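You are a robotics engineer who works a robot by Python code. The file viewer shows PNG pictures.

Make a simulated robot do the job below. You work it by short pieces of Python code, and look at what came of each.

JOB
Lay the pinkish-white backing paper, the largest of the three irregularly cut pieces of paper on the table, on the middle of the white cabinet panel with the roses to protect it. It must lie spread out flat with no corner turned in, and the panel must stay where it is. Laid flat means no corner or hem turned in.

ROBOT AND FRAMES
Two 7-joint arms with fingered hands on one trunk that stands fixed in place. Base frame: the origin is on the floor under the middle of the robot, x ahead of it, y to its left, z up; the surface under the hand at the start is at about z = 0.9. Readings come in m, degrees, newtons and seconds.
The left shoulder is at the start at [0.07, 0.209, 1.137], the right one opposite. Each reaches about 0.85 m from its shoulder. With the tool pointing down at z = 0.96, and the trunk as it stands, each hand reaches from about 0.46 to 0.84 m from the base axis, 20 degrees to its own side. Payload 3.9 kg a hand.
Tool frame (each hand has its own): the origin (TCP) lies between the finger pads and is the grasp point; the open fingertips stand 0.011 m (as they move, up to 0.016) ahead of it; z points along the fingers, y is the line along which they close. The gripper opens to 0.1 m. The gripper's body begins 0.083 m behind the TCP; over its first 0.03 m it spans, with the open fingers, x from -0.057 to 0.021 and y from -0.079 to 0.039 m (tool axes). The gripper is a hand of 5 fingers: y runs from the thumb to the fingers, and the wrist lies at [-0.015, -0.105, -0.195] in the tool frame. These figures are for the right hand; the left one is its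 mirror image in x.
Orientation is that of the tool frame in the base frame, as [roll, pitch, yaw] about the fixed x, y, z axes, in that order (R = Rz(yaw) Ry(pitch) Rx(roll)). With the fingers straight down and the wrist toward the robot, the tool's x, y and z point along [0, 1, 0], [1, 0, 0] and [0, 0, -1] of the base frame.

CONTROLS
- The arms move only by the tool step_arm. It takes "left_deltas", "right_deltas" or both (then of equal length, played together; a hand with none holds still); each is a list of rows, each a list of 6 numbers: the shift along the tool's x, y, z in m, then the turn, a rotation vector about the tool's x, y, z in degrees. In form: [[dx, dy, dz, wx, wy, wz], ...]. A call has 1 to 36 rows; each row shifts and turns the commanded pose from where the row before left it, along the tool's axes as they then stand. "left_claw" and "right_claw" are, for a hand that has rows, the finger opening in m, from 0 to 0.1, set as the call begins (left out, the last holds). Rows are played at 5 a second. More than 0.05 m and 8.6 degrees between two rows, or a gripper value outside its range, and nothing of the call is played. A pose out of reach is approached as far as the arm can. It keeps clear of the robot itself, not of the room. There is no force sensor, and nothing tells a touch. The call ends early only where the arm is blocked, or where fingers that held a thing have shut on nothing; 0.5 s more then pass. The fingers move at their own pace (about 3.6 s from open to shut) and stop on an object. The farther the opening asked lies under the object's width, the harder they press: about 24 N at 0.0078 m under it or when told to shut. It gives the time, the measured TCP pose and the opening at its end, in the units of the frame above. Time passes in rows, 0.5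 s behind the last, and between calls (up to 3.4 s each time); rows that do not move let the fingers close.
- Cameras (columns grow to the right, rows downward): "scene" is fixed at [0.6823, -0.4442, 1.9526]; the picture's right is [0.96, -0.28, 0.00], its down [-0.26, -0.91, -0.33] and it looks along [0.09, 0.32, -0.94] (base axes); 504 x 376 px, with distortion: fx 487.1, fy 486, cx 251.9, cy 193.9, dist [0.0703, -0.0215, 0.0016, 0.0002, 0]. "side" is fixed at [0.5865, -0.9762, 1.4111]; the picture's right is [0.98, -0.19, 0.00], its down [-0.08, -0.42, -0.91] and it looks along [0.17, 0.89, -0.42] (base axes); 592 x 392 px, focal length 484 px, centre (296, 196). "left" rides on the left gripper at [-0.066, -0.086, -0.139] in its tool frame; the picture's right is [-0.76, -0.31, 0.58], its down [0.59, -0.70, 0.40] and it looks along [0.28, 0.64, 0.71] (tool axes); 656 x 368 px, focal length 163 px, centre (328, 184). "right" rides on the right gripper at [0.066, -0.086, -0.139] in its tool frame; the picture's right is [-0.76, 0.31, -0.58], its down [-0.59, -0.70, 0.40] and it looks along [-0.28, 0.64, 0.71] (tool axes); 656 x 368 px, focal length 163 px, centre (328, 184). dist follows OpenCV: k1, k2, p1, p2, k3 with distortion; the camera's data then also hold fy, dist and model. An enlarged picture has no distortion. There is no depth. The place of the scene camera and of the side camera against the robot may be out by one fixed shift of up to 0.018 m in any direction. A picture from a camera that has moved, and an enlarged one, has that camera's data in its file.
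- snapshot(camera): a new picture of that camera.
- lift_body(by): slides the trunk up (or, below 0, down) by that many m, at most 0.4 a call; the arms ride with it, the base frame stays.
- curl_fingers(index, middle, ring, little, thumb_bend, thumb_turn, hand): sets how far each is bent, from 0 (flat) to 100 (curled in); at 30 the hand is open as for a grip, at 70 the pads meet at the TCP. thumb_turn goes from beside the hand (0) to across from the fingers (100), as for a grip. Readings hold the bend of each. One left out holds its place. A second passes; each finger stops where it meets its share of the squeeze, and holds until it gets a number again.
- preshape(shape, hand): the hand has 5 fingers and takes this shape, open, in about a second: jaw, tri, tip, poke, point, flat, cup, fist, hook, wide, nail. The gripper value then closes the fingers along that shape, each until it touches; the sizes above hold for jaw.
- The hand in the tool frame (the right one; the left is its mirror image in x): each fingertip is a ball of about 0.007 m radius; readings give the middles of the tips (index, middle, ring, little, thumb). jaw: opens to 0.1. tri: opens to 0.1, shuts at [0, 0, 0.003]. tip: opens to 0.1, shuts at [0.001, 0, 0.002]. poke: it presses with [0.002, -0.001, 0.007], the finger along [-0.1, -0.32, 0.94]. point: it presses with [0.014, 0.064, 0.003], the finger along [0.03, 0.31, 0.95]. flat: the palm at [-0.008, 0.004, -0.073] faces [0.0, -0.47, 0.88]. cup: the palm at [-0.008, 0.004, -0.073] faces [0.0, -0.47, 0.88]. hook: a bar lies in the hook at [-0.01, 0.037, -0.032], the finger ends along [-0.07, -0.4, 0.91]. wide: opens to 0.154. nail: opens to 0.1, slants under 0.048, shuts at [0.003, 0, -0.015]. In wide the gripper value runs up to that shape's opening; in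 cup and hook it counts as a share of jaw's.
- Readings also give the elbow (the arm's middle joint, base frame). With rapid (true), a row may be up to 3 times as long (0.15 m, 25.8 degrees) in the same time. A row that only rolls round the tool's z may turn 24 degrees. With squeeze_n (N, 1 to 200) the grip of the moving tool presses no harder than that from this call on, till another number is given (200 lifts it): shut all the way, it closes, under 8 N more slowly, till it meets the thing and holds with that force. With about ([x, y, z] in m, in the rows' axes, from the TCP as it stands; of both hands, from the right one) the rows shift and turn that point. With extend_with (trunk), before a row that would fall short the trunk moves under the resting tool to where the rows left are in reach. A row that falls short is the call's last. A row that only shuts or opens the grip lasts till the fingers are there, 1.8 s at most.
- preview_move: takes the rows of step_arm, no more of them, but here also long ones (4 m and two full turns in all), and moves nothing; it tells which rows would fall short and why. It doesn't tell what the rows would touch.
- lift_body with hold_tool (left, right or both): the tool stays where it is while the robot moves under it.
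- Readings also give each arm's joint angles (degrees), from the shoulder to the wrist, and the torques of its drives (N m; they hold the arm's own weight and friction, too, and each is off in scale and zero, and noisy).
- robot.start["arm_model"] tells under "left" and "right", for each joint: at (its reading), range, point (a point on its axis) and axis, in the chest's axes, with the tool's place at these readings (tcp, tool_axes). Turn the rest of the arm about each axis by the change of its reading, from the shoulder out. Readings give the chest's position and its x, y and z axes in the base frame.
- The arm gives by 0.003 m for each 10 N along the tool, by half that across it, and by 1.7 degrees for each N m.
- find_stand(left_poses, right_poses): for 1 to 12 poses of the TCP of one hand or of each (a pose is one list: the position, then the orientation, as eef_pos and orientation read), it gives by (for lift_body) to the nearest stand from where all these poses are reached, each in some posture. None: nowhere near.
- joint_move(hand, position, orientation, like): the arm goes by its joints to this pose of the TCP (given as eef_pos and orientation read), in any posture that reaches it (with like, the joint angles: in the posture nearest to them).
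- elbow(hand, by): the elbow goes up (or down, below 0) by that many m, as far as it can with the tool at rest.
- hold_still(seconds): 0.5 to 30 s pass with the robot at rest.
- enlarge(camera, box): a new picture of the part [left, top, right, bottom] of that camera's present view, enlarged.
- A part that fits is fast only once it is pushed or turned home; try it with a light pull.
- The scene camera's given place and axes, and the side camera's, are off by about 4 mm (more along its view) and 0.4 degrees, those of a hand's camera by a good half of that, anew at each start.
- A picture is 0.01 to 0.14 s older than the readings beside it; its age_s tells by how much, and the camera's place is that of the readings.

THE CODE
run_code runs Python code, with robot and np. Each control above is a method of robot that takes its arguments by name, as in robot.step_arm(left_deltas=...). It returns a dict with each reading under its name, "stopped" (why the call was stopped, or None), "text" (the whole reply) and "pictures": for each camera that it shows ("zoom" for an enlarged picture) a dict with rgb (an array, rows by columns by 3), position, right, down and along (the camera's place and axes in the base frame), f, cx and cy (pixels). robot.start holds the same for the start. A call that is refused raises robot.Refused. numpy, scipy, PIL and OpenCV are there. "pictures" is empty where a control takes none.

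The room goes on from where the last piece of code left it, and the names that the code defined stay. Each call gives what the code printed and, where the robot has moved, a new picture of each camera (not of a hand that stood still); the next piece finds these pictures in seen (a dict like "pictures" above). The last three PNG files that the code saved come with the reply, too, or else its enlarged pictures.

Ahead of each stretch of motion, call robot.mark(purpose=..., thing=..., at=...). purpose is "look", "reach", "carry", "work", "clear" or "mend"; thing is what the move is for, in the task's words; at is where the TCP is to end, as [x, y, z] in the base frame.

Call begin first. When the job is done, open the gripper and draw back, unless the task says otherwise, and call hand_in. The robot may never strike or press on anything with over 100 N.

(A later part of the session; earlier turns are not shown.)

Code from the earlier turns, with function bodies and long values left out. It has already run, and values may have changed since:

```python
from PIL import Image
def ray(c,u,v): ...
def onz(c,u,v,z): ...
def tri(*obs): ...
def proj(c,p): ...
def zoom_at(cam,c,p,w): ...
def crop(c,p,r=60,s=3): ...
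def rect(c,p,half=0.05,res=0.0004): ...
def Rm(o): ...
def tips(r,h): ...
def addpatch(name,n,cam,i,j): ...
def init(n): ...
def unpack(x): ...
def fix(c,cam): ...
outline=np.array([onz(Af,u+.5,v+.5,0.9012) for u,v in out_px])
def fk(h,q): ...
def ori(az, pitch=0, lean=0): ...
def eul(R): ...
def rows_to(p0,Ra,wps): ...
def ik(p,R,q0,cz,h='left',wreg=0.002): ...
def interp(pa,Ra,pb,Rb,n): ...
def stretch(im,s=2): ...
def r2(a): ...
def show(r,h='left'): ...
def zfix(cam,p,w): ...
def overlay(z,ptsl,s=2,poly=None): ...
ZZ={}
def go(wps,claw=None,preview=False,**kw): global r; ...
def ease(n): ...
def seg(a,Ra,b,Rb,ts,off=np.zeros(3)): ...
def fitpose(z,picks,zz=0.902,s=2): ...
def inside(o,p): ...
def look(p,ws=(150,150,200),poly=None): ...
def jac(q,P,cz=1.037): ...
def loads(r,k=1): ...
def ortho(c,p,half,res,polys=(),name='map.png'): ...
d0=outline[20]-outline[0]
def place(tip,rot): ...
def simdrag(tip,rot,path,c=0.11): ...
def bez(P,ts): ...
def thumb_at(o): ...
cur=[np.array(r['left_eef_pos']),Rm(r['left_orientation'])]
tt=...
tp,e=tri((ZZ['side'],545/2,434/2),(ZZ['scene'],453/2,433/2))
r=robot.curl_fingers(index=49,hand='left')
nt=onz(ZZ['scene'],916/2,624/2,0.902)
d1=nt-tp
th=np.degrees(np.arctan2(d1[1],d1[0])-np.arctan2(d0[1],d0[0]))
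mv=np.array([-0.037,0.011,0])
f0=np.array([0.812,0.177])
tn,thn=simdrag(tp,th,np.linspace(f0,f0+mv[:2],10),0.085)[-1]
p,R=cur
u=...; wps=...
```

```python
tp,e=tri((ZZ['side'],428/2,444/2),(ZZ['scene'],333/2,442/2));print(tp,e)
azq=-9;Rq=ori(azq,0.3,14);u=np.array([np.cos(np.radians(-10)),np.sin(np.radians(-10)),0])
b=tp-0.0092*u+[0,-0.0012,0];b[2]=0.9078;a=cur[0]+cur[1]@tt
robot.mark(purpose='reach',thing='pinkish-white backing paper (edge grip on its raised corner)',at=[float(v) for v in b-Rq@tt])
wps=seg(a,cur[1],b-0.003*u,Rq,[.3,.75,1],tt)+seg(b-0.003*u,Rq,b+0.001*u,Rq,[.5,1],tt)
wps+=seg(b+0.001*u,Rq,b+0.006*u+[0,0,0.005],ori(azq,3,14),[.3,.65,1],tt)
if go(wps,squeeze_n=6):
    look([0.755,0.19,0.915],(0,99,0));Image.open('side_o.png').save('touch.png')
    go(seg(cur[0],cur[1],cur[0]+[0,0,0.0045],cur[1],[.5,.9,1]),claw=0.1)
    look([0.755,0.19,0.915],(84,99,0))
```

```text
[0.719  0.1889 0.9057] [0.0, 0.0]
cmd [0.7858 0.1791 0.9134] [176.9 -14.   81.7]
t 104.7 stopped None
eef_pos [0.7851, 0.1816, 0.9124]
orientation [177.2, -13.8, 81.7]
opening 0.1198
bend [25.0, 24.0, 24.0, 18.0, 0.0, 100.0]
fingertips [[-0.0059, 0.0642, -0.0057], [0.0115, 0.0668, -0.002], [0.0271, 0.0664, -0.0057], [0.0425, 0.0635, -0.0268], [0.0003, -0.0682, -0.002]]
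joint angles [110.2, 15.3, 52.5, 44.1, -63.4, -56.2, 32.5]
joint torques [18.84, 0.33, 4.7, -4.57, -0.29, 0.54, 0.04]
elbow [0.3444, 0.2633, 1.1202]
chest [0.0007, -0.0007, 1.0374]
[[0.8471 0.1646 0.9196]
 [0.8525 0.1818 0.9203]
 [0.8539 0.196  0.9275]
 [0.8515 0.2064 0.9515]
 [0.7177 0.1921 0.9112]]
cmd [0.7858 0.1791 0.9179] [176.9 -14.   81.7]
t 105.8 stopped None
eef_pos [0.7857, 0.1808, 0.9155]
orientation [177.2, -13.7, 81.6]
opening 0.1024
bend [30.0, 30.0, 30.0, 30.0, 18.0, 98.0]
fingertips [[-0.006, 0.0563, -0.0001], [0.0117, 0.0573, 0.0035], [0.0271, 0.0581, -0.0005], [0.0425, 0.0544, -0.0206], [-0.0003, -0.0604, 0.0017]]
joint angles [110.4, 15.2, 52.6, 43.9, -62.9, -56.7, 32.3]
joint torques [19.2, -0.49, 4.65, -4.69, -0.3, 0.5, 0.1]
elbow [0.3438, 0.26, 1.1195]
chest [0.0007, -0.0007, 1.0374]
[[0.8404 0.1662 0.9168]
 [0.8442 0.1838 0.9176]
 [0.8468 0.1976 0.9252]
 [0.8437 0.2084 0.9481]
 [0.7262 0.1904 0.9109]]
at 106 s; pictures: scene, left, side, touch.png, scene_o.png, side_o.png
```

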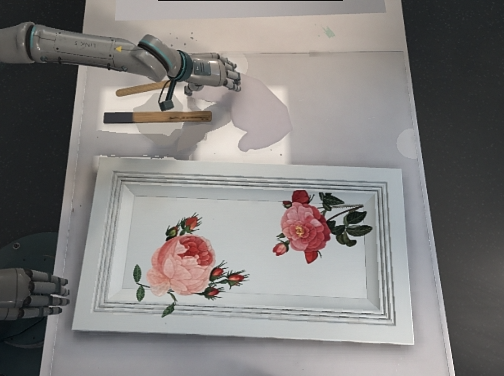

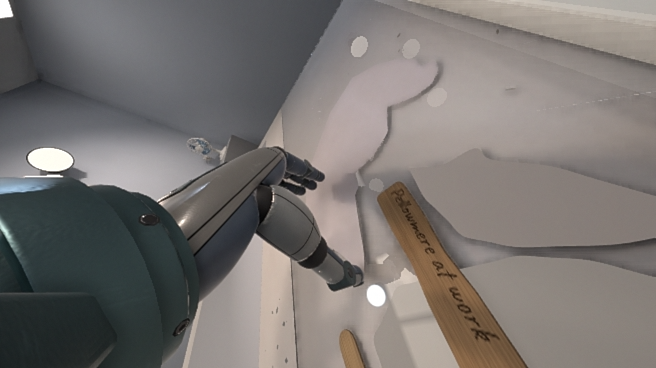

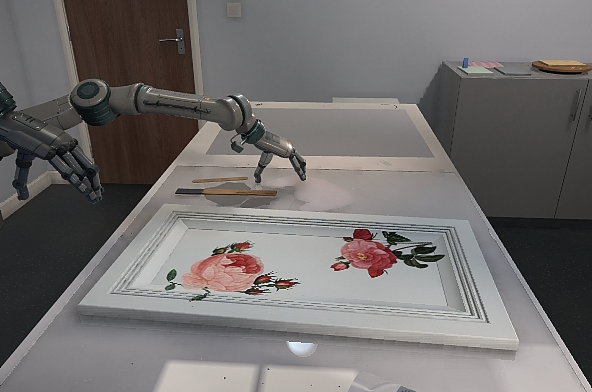

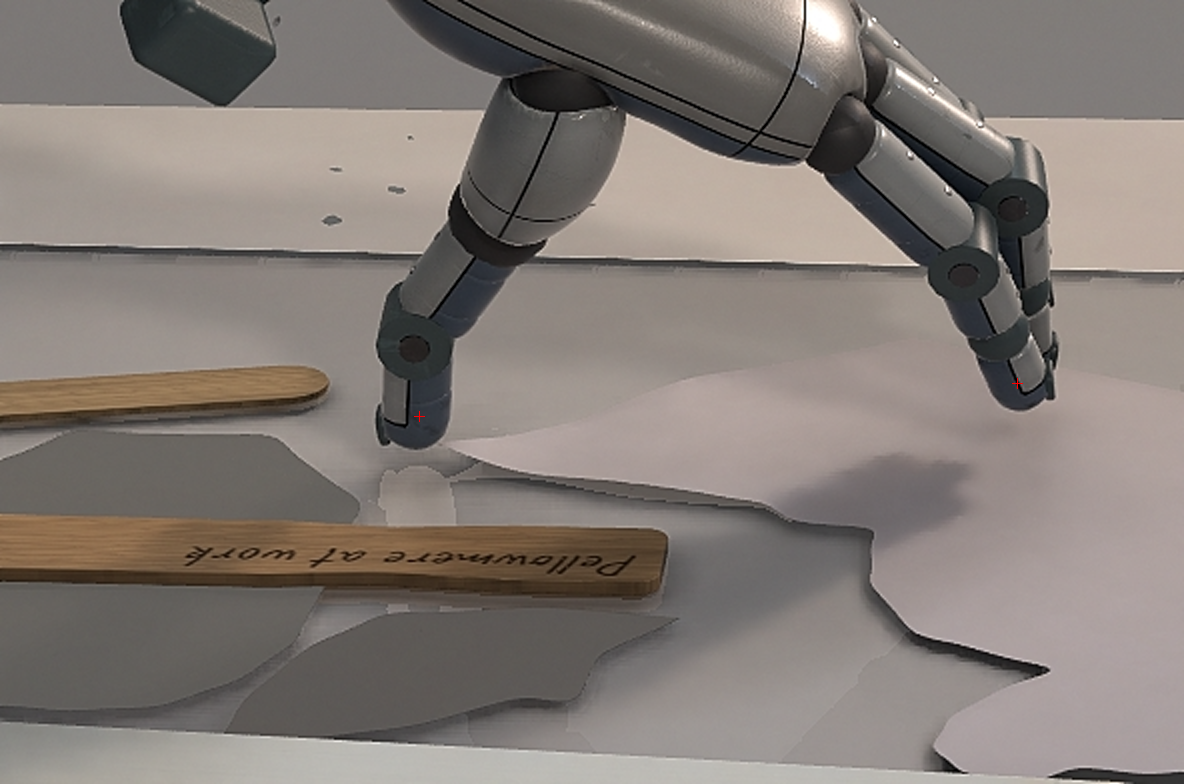

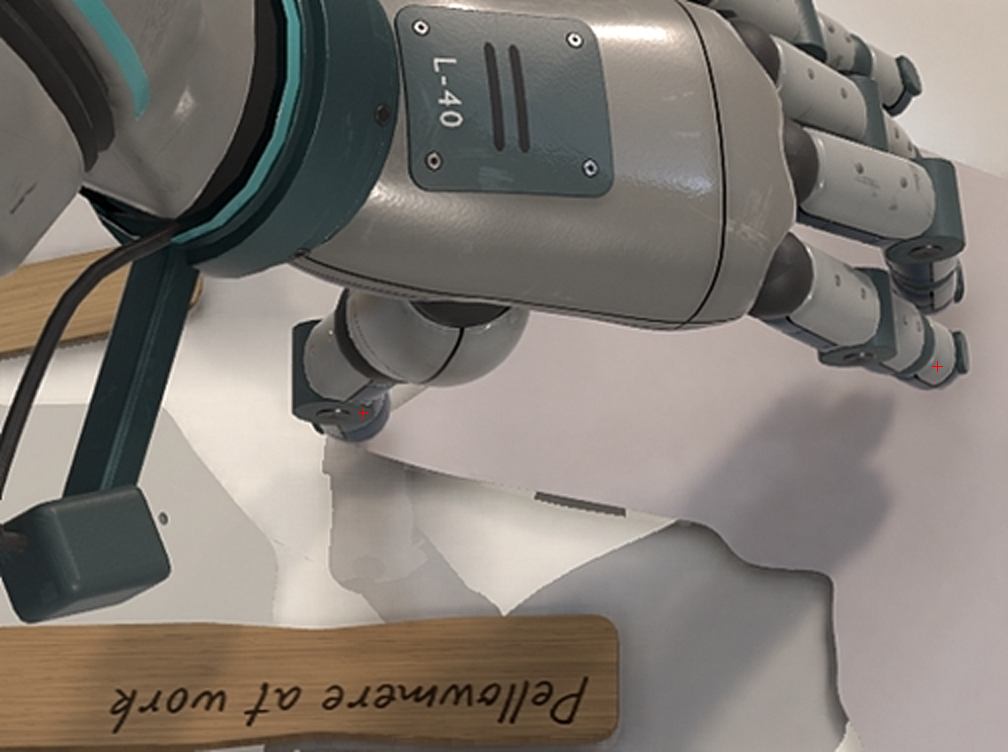

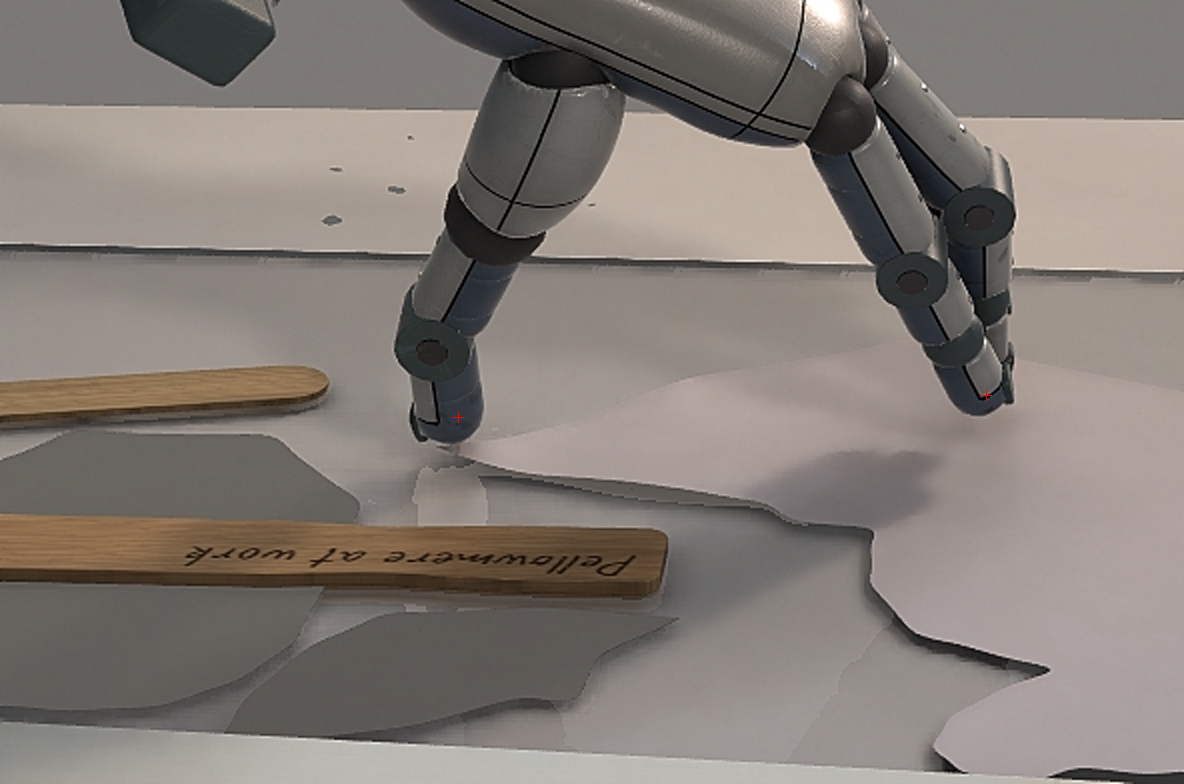

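```python
tp=tp+[0.002,0,0]
b=tp-0.0092*u+[0,-0.002,0];b[2]=0.9072
pb=b-0.004*u-Rq@tt
wps=[(np.r_[cur[0][:2]+(pb-cur[0])[:2]*t,cur[0][2]+(pb-cur[0])[2]*s],ori(azq,3-2.7*s,14)) for t,s in((.4,0),(.9,0.1),(1,.5),(1,.9),(1,1))]
wps+=seg(b-0.004*u,Rq,b+0.002*u,Rq,[.33,.66,1],tt)
wps+=seg(b+0.002*u,Rq,b+0.005*u+[0,0,0.0008],ori(azq,6,14),[.33,.66,1],tt)
go(wps,claw=0.12)
look([0.755,0.19,0.915],(84,99,0))
```

```text
cmd [0.7867 0.1785 0.9123] [173.8 -13.9  82.5]
t 108.3 stopped None
eef_pos [0.7851, 0.1796, 0.9114]
orientation [174.0, -13.9, 82.4]
opening 0.1195
bend [25.0, 25.0, 24.0, 18.0, 0.0, 100.0]
fingertips [[-0.006, 0.0652, -0.0058], [0.0109, 0.0673, -0.0023], [0.0269, 0.068, -0.0062], [0.0433, 0.0634, -0.0286], [-0.0004, -0.0672, -0.003]]
joint angles [111.9, 17.3, 51.1, 49.7, -68.8, -51.9, 37.0]
joint torques [17.74, -0.03, 4.65, -4.08, -0.34, 0.63, 0.18]
elbow [0.3394, 0.2724, 1.1263]
chest [0.0001, -0.0006, 1.0371]
[[0.8476 0.1623 0.9222]
 [0.8523 0.179  0.9231]
 [0.8545 0.1935 0.9307]
 [0.8491 0.205  0.9558]
 [0.7186 0.1891 0.9074]]
at 108 s; pictures: scene, left, side, scene_o.png, side_o.png
```

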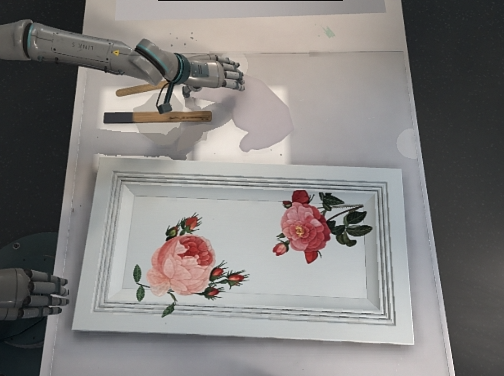

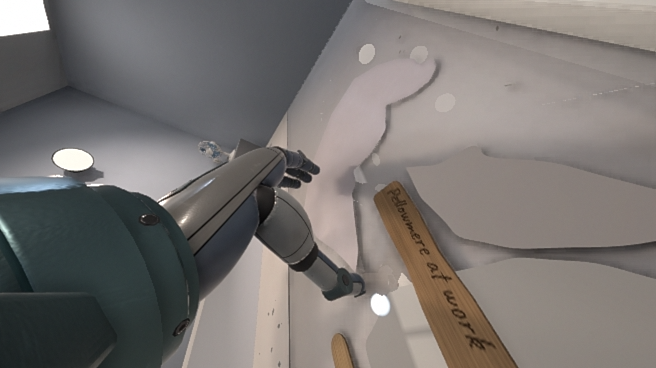

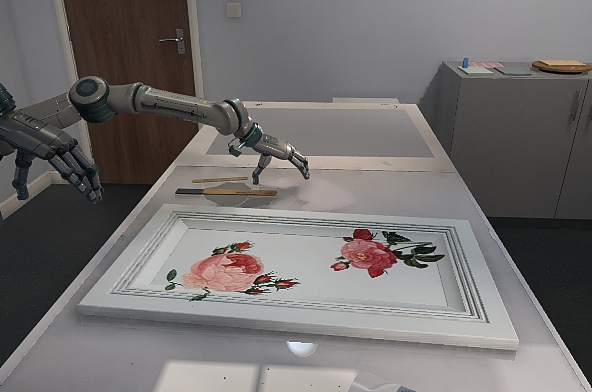

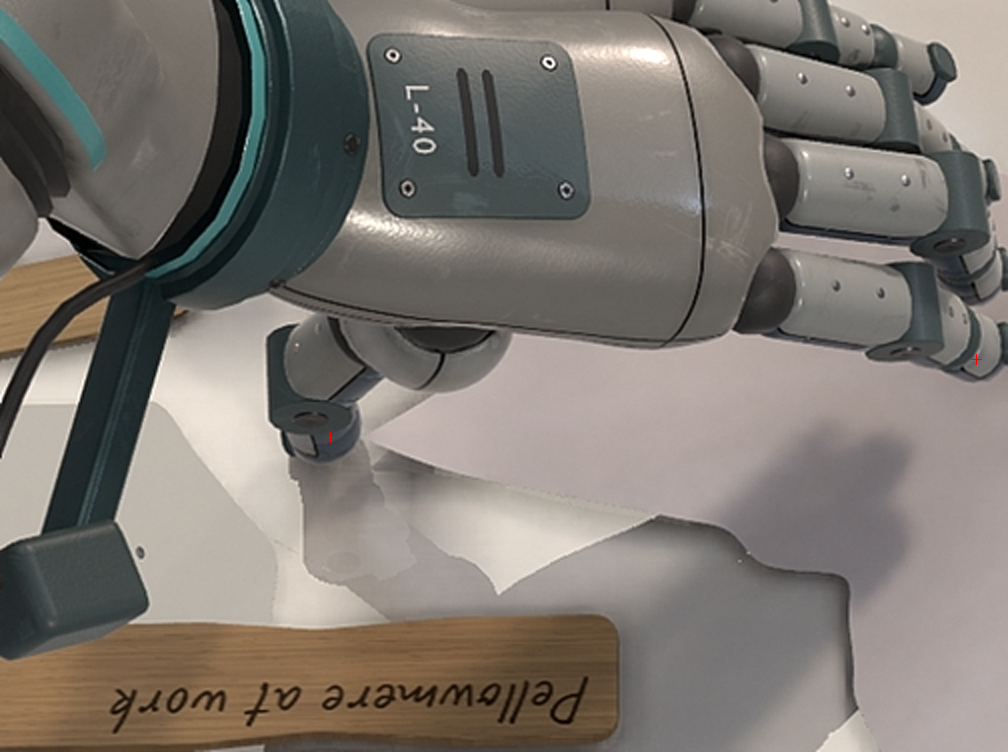

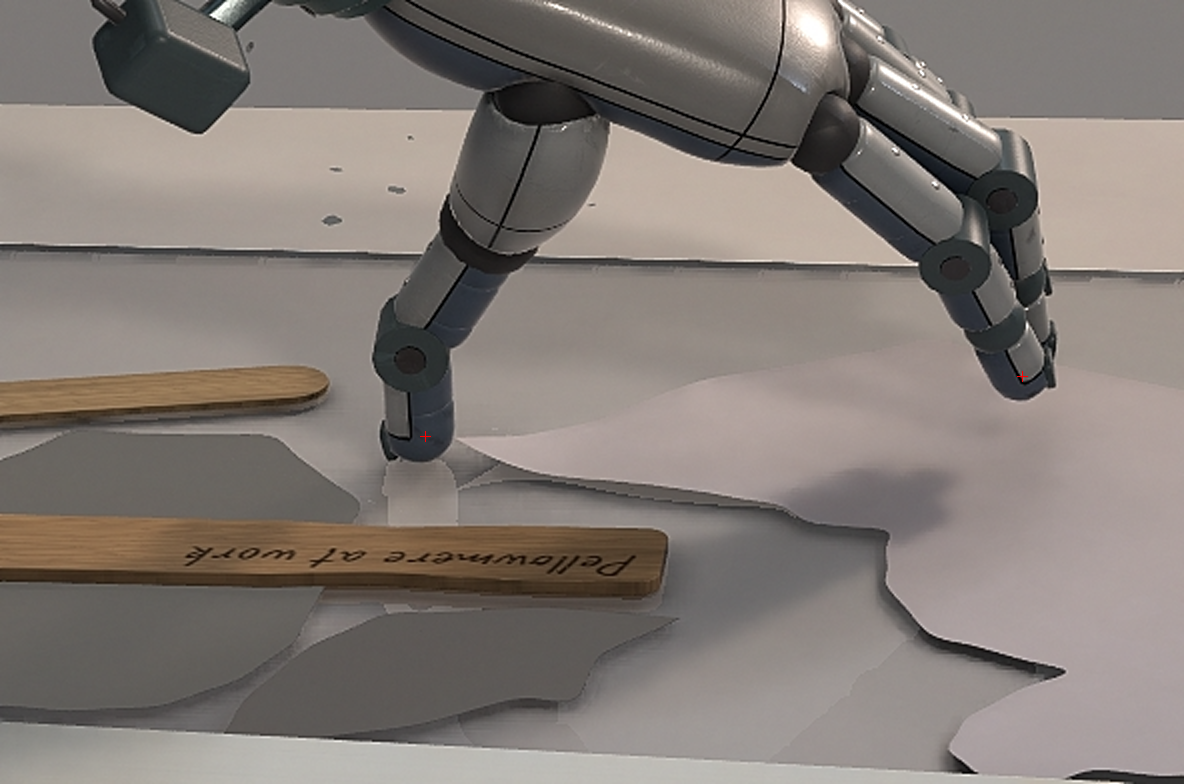

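```python
print(cur)
show(r)
print(r['text'])
look(np.array([0.735,0.187,0.908]),(60,60,160))
```

```text
[array([0.7867, 0.1785, 0.9123]), array([[ 0.1268,  0.9823,  0.138 ],
       [ 0.9623, -0.1556,  0.2231],
       [ 0.2406,  0.1045, -0.965 ]])]
t 108.3 stopped None
eef_pos [0.7851, 0.1796, 0.9114]
orientation [174.0, -13.9, 82.4]
opening 0.1195
bend [25.0, 25.0, 24.0, 18.0, 0.0, 100.0]
fingertips [[-0.006, 0.0652, -0.0058], [0.0109, 0.0673, -0.0023], [0.0269, 0.068, -0.0062], [0.0433, 0.0634, -0.0286], [-0.0004, -0.0672, -0.003]]
joint angles [111.9, 17.3, 51.1, 49.7, -68.8, -51.9, 37.0]
joint torques [17.74, -0.03, 4.65, -4.08, -0.34, 0.63, 0.18]
elbow [0.3394, 0.2724, 1.1263]
chest [0.0001, -0.0006, 1.0371]
[[0.8476 0.1623 0.9222]
 [0.8523 0.179  0.9231]
 [0.8545 0.1935 0.9307]
 [0.8491 0.205  0.9558]
 [0.7186 0.1891 0.9074]]
t: 108.3
left_eef_pos: [0.7851, 0.1796, 0.9114]
left_orientation: [174.0, -13.9, 82.4]
left_opening: 0.1195
left_shape: wide
left_bend: [25.0, 25.0, 24.0, 18.0, 0.0, 100.0]
left_fingertips: [[-0.006, 0.0652, -0.0058], [0.0109, 0.0673, -0.0023], [0.0269, 0.068, -0.0062], [0.0433, 0.0634, -0.0286], [-0.0004, -0.0672, -0.003]]
left_joint angles: [111.9, 17.3, 51.1, 49.7, -68.8, -51.9, 37.0]
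left_joint torques: [17.74, -0.03, 4.65, -4.08, -0.34, 0.63, 0.18]
left_elbow: [0.3394, 0.2724, 1.1263]
right_eef_pos: [0.3674, -0.2272, 1.0957]
right_orientation: [-180.0, 0.0, 82.3]
right_opening: 0.0999
right_shape: jaw
right_bend: [30.0, 30.0, 30.0, 30.0, 30.0, 98.0]
right_fingertips: [[0.0066, 0.0547, -0.0006], [-0.0118, 0.0569, 0.0039], [-0.0282, 0.0563, -0.0012], [-0.0432, 0.0534, -0.021], [-0.0005, -0.0577, 0.0028]]
right_joint angles: [146.5, 76.6, 86.1, 130.6, -33.3, -128.2, 106.4]
right_joint torques: [6.11, -5.83, 5.66, -4.69, -0.57, -0.2, 0.1]
right_elbow: [0.1229, -0.4814, 1.1159]
left joints allow a turn about the tool's z of: [30.0, -50.0]
trunk travel left (down, up): [-0.679, 0.161]
chest position: [0.0001, -0.0006, 1.0371]
chest axes: [[1.0, 0.0, 0.0007], [0.0, 1.0, -0.0001], [-0.0007, 0.0001, 1.0]]
at 108 s; pictures: scene_o.png, side_o.png, left_o.png
```

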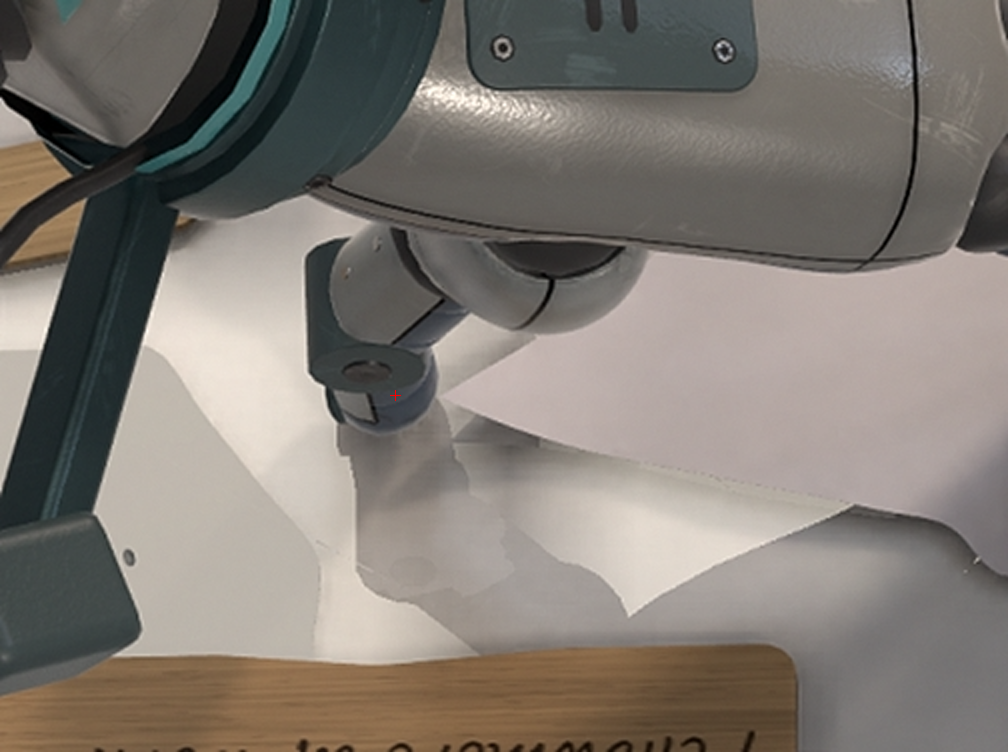

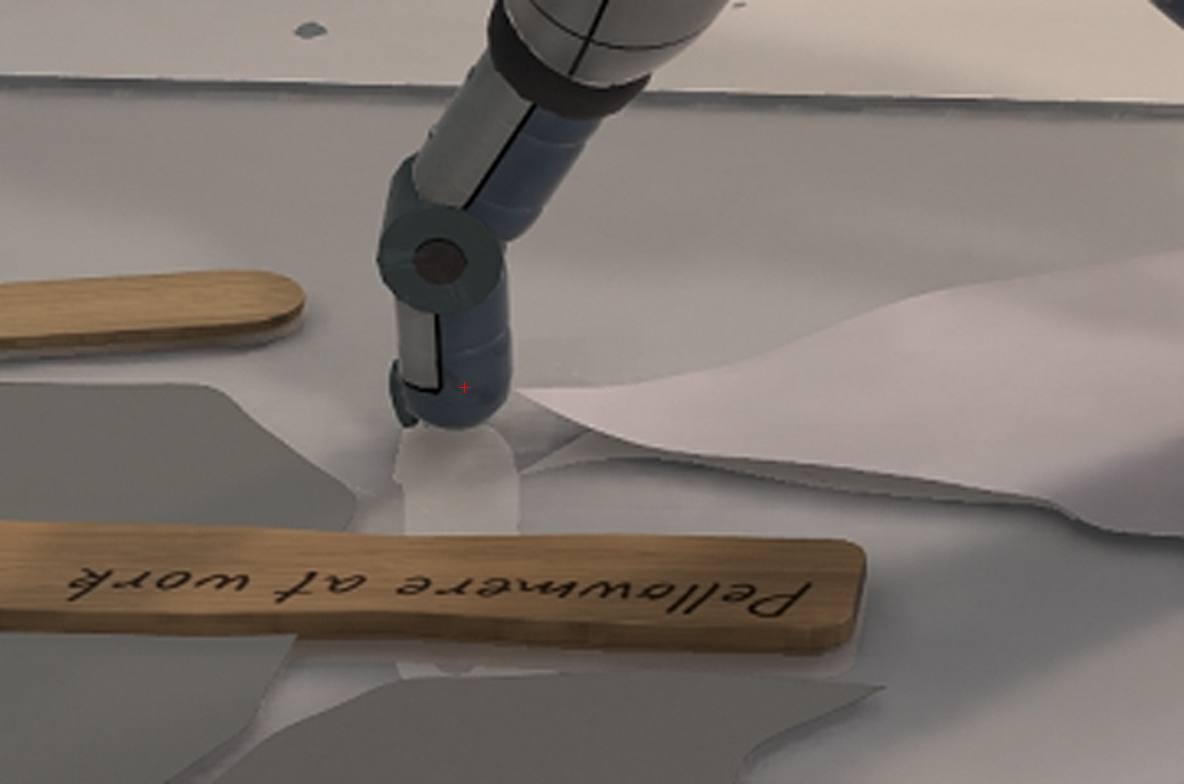

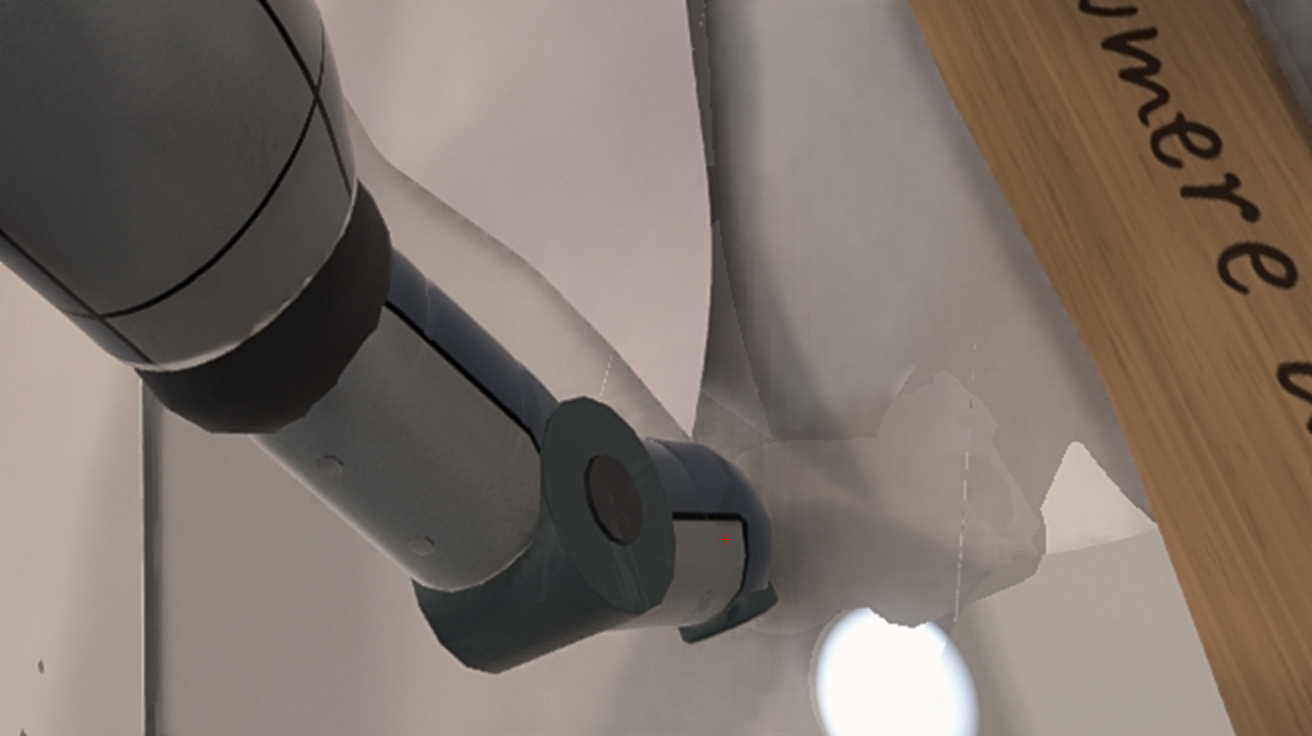

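```python
robot.mark(purpose='reach',thing='backing paper (corner grip)',at=[0.787,0.178,0.917])
p0=cur[0].copy();R=cur[1]
wps=[(p0+np.array([0,0,dz]),R) for dz in (0.0018,0.0034,0.0043)]
go(wps,claw=0.098,squeeze_n=40)
look(np.array([0.742,0.186,0.908]),(60,60,160))
```

```text
cmd [0.7867 0.1785 0.9166] [173.8 -13.9  82.5]
t 109.4 stopped None
eef_pos [0.7861, 0.1809, 0.9173]
orientation [173.7, -14.0, 82.7]
opening 0.0914
bend [40.0, 32.0, 28.0, 32.0, 35.0, 100.0]
fingertips [[-0.0054, 0.0471, 0.0015], [0.0111, 0.0545, 0.0032], [0.0271, 0.0593, -0.0007], [0.0433, 0.0532, -0.0201], [0.0007, -0.0385, 0.0036]]
joint angles [112.3, 17.4, 51.3, 49.6, -68.4, -52.3, 36.8]
joint torques [14.33, -0.8, 3.8, -3.0, 0.15, -0.06, 0.04]
elbow [0.3377, 0.2728, 1.1259]
chest [0.0003, -0.0009, 1.0372]
[[0.8319 0.1689 0.9196]
 [0.8415 0.184  0.9227]
 [0.8476 0.1978 0.9308]
 [0.8409 0.2099 0.9528]
 [0.7489 0.1883 0.9099]]
at 109 s; pictures: scene, left, side, scene_o.png, side_o.png, left_o.png
```

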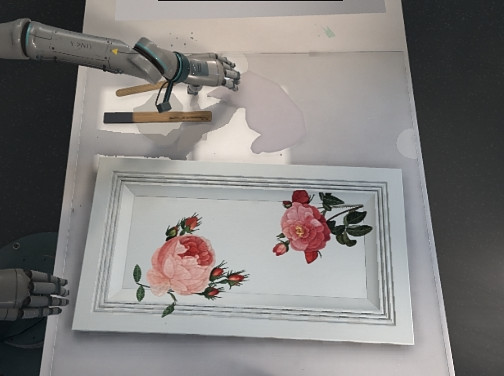

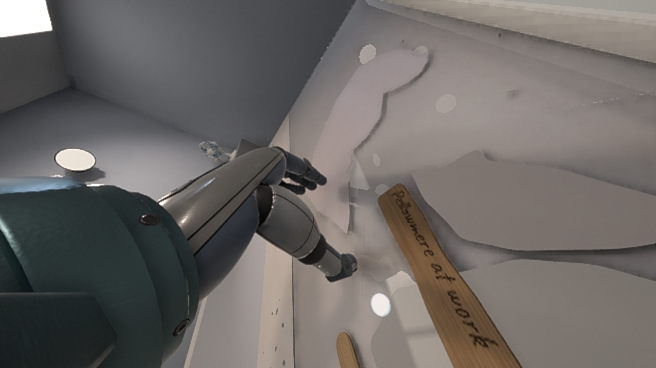

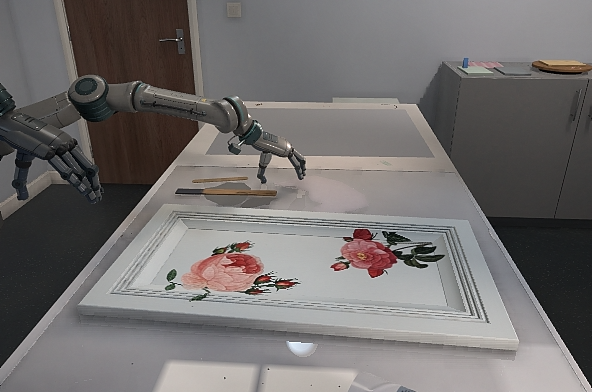

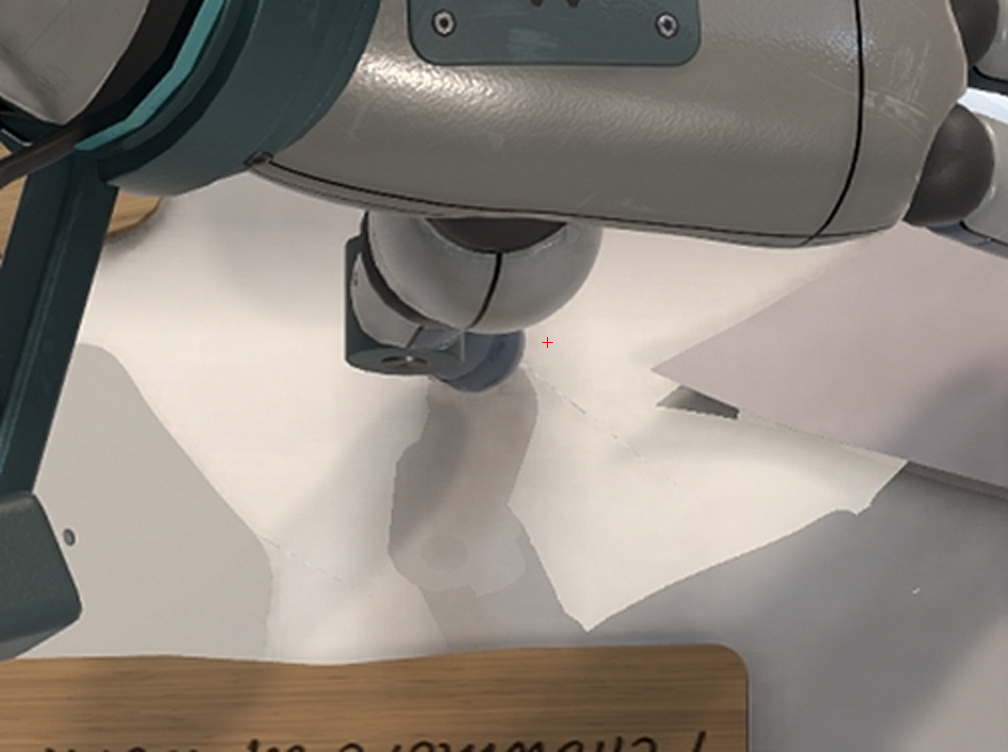

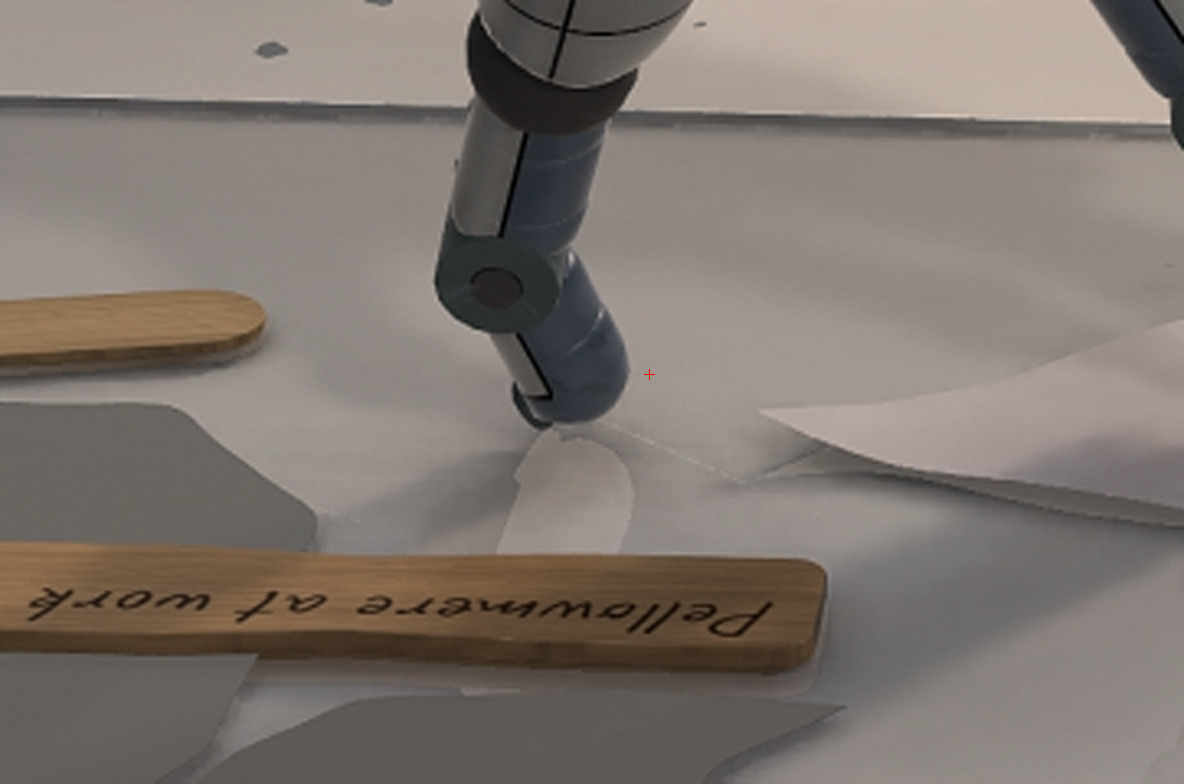

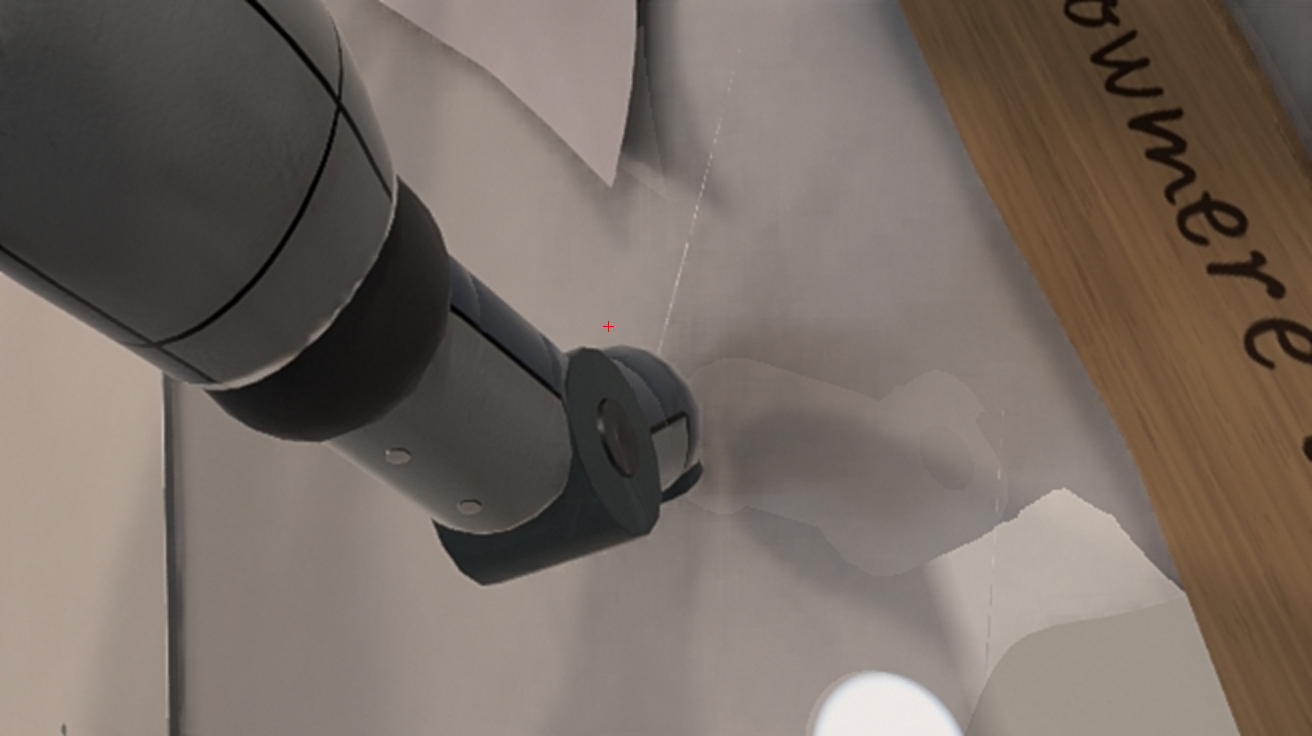

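```python
print(np.round(outline,3))
print(tri((ZZ['scene'],651/2,371/2),(ZZ['side'],757/2,411/2),(ZZ['left'],611/2,187/2)) if False else '')
z1=robot.enlarge(camera='scene',box=[60,0,330,200])['pictures']['zoom'];Image.fromarray(z1['rgb']).resize((1008,752),Image.LANCZOS).save('a.png')
z2=robot.enlarge(camera='side',box=[110,90,380,270])['pictures']['zoom'];Image.fromarray(z2['rgb']).resize((1184,784),Image.LANCZOS).save('b.png')
```

```text
[[ 0.918  0.091  0.901]
 [ 0.937  0.118  0.901]
 [ 0.958  0.152  0.901]
 [ 0.996  0.191  0.901]
 [ 1.035  0.182  0.901]
 [ 1.076  0.174  0.901]
 [ 1.118  0.146  0.901]
 [ 1.154  0.118  0.901]
 [ 1.181  0.056  0.901]
 [ 1.158  0.024  0.901]
 [ 1.134  0.001  0.901]
 [ 1.107 -0.013  0.901]
 [ 1.091 -0.015  0.901]
 [ 1.085 -0.023  0.901]
 [ 1.072 -0.023  0.901]
 [ 1.063 -0.015  0.901]
 [ 1.063  0.001  0.901]
 [ 1.075  0.028  0.901]
 [ 1.044  0.037  0.901]
 [ 1.029  0.055  0.901]
 [ 1.018  0.084  0.901]
 [ 1.004  0.084  0.901]
 [ 0.994  0.089  0.901]]
at 109 s; pictures: a.png, b.png
```

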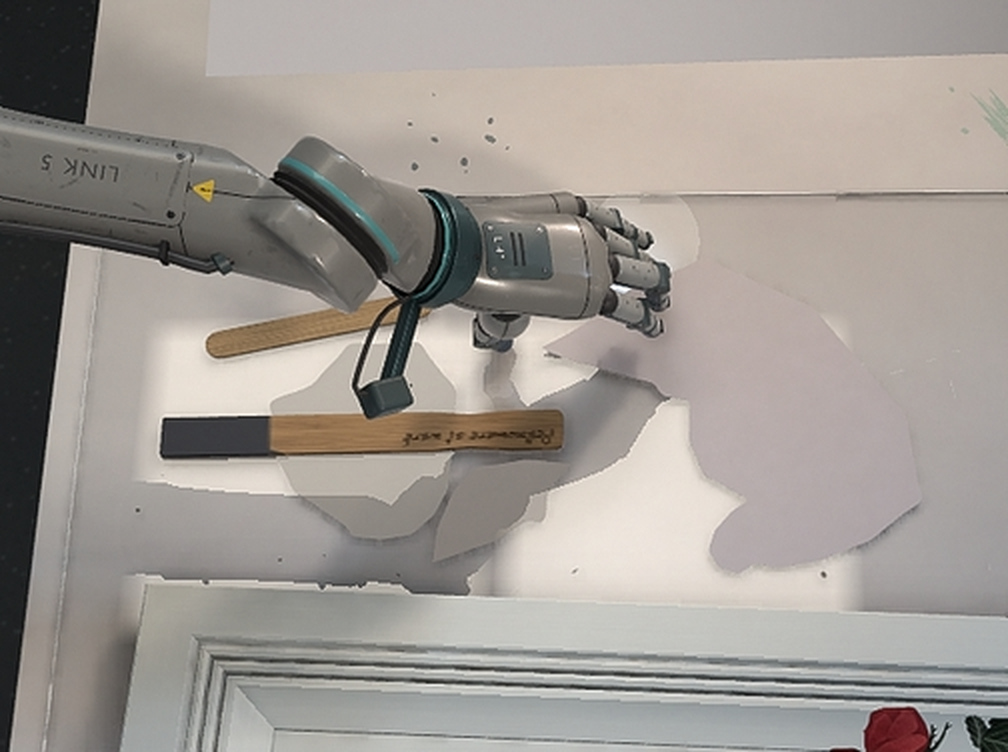

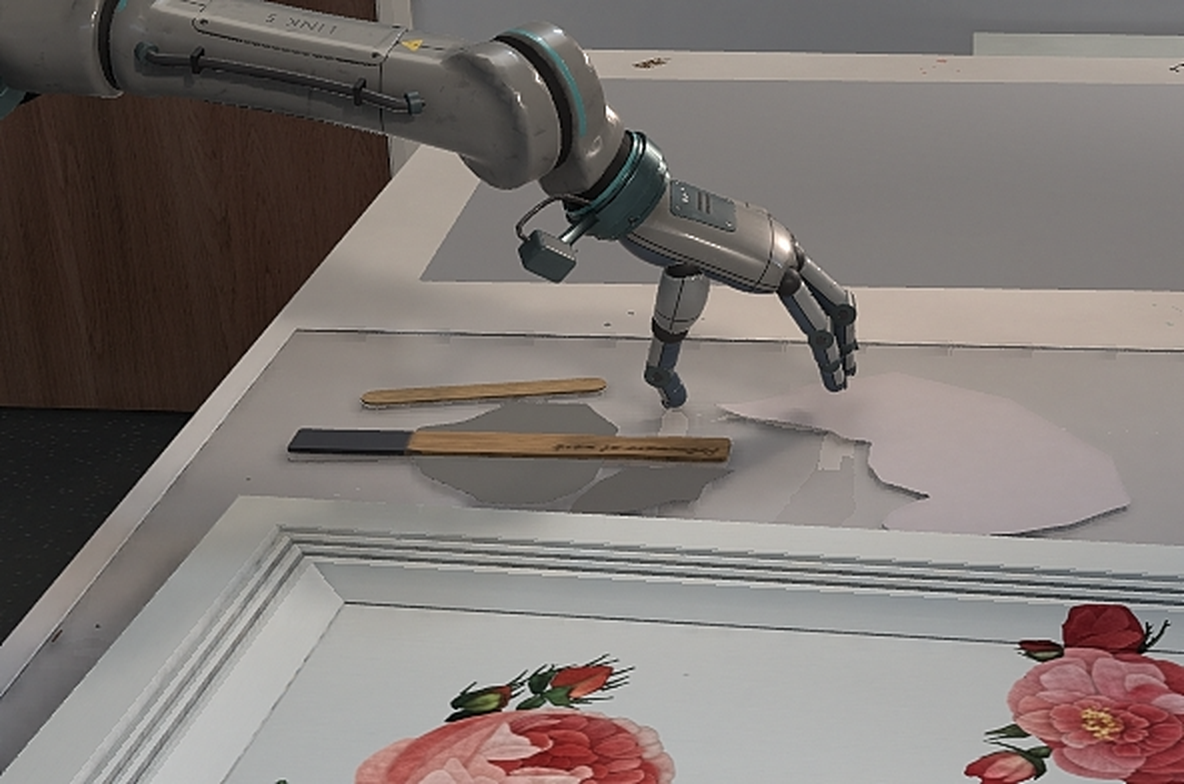

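```python
zs=fix(z1,'scene');zd=fix(z2,'side')
print(zs['rgb'].shape,zd['rgb'].shape)
th,f=fitpose(zs,{0:(545,351),3:(690,257),8:(920,502),13:(738,573),17:(745,503),20:(688,401)})
for n,(u,v) in dict(edge1=(100,0),edge2=(87,100),edge3=(65,300),edge4=(38,520),edge5=(10,740),mat1=(700,194),mat2=(1000,191),mat3=(102,255),mat4=(60,600),st1=(206,346),st2=(215,333),st3=(390,298),sp1=(161,418),sp2=(564,411)).items(): print(n,np.round(onz(zs,u/2,v/2,0.9),4))
for n,(u,v) in dict(edge1=(420,148),edge2=(300,290),edge3=(190,420),edge4=(0,643),matc=(296,330),mat2=(1180,352),st1=(361,400),st2=(606,384),in1=(420,281),in2=(1180,292)).items(): print(n,np.round(onz(zd,u/2,v/2,0.9),4))
p=np.array([0.74,0.39,0.9])
look(p,(70,80,120))
```

```text
(376, 504, 3) (392, 592, 3)
rot -31.825472999984466 centroid [0.8871 0.1055] corner [0.7605 0.1807] resid 0.004903750782808358
edge1 [0.5322 0.5404 0.9   ]
edge2 [0.5096 0.4589 0.9   ]
edge3 [0.4698 0.3054 0.9   ]
edge4 [0.4279 0.1513 0.9   ]
edge5 [0.389  0.0103 0.9   ]
mat1 [0.8946 0.2721 0.9   ]
mat2 [1.0904 0.2199 0.9   ]
mat3 [0.4989 0.3331 0.9   ]
mat4 [0.4325 0.0932 0.9   ]
st1 [0.5526 0.2463 0.9   ]
st2 [0.5601 0.2543 0.9   ]
st3 [0.6759 0.2493 0.9   ]
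sp1 [0.5151 0.2019 0.9   ]
sp2 [0.7656 0.1369 0.9   ]
edge1 [0.6005 0.7889 0.9   ]
edge2 [0.5096 0.4532 0.9   ]
edge3 [0.4505 0.2352 0.9   ]
edge4 [ 0.3793 -0.0248  0.9   ]
matc [0.509  0.3751 0.9   ]
mat2 [1.0721 0.2227 0.9   ]
st1 [0.5515 0.2462 0.9   ]
st2 [0.7019 0.2421 0.9   ]
in1 [0.5924 0.4553 0.9   ]
in2 [1.1107 0.3289 0.9   ]
at 109 s; pictures: scene_o.png, side_o.png, left_o.png
```

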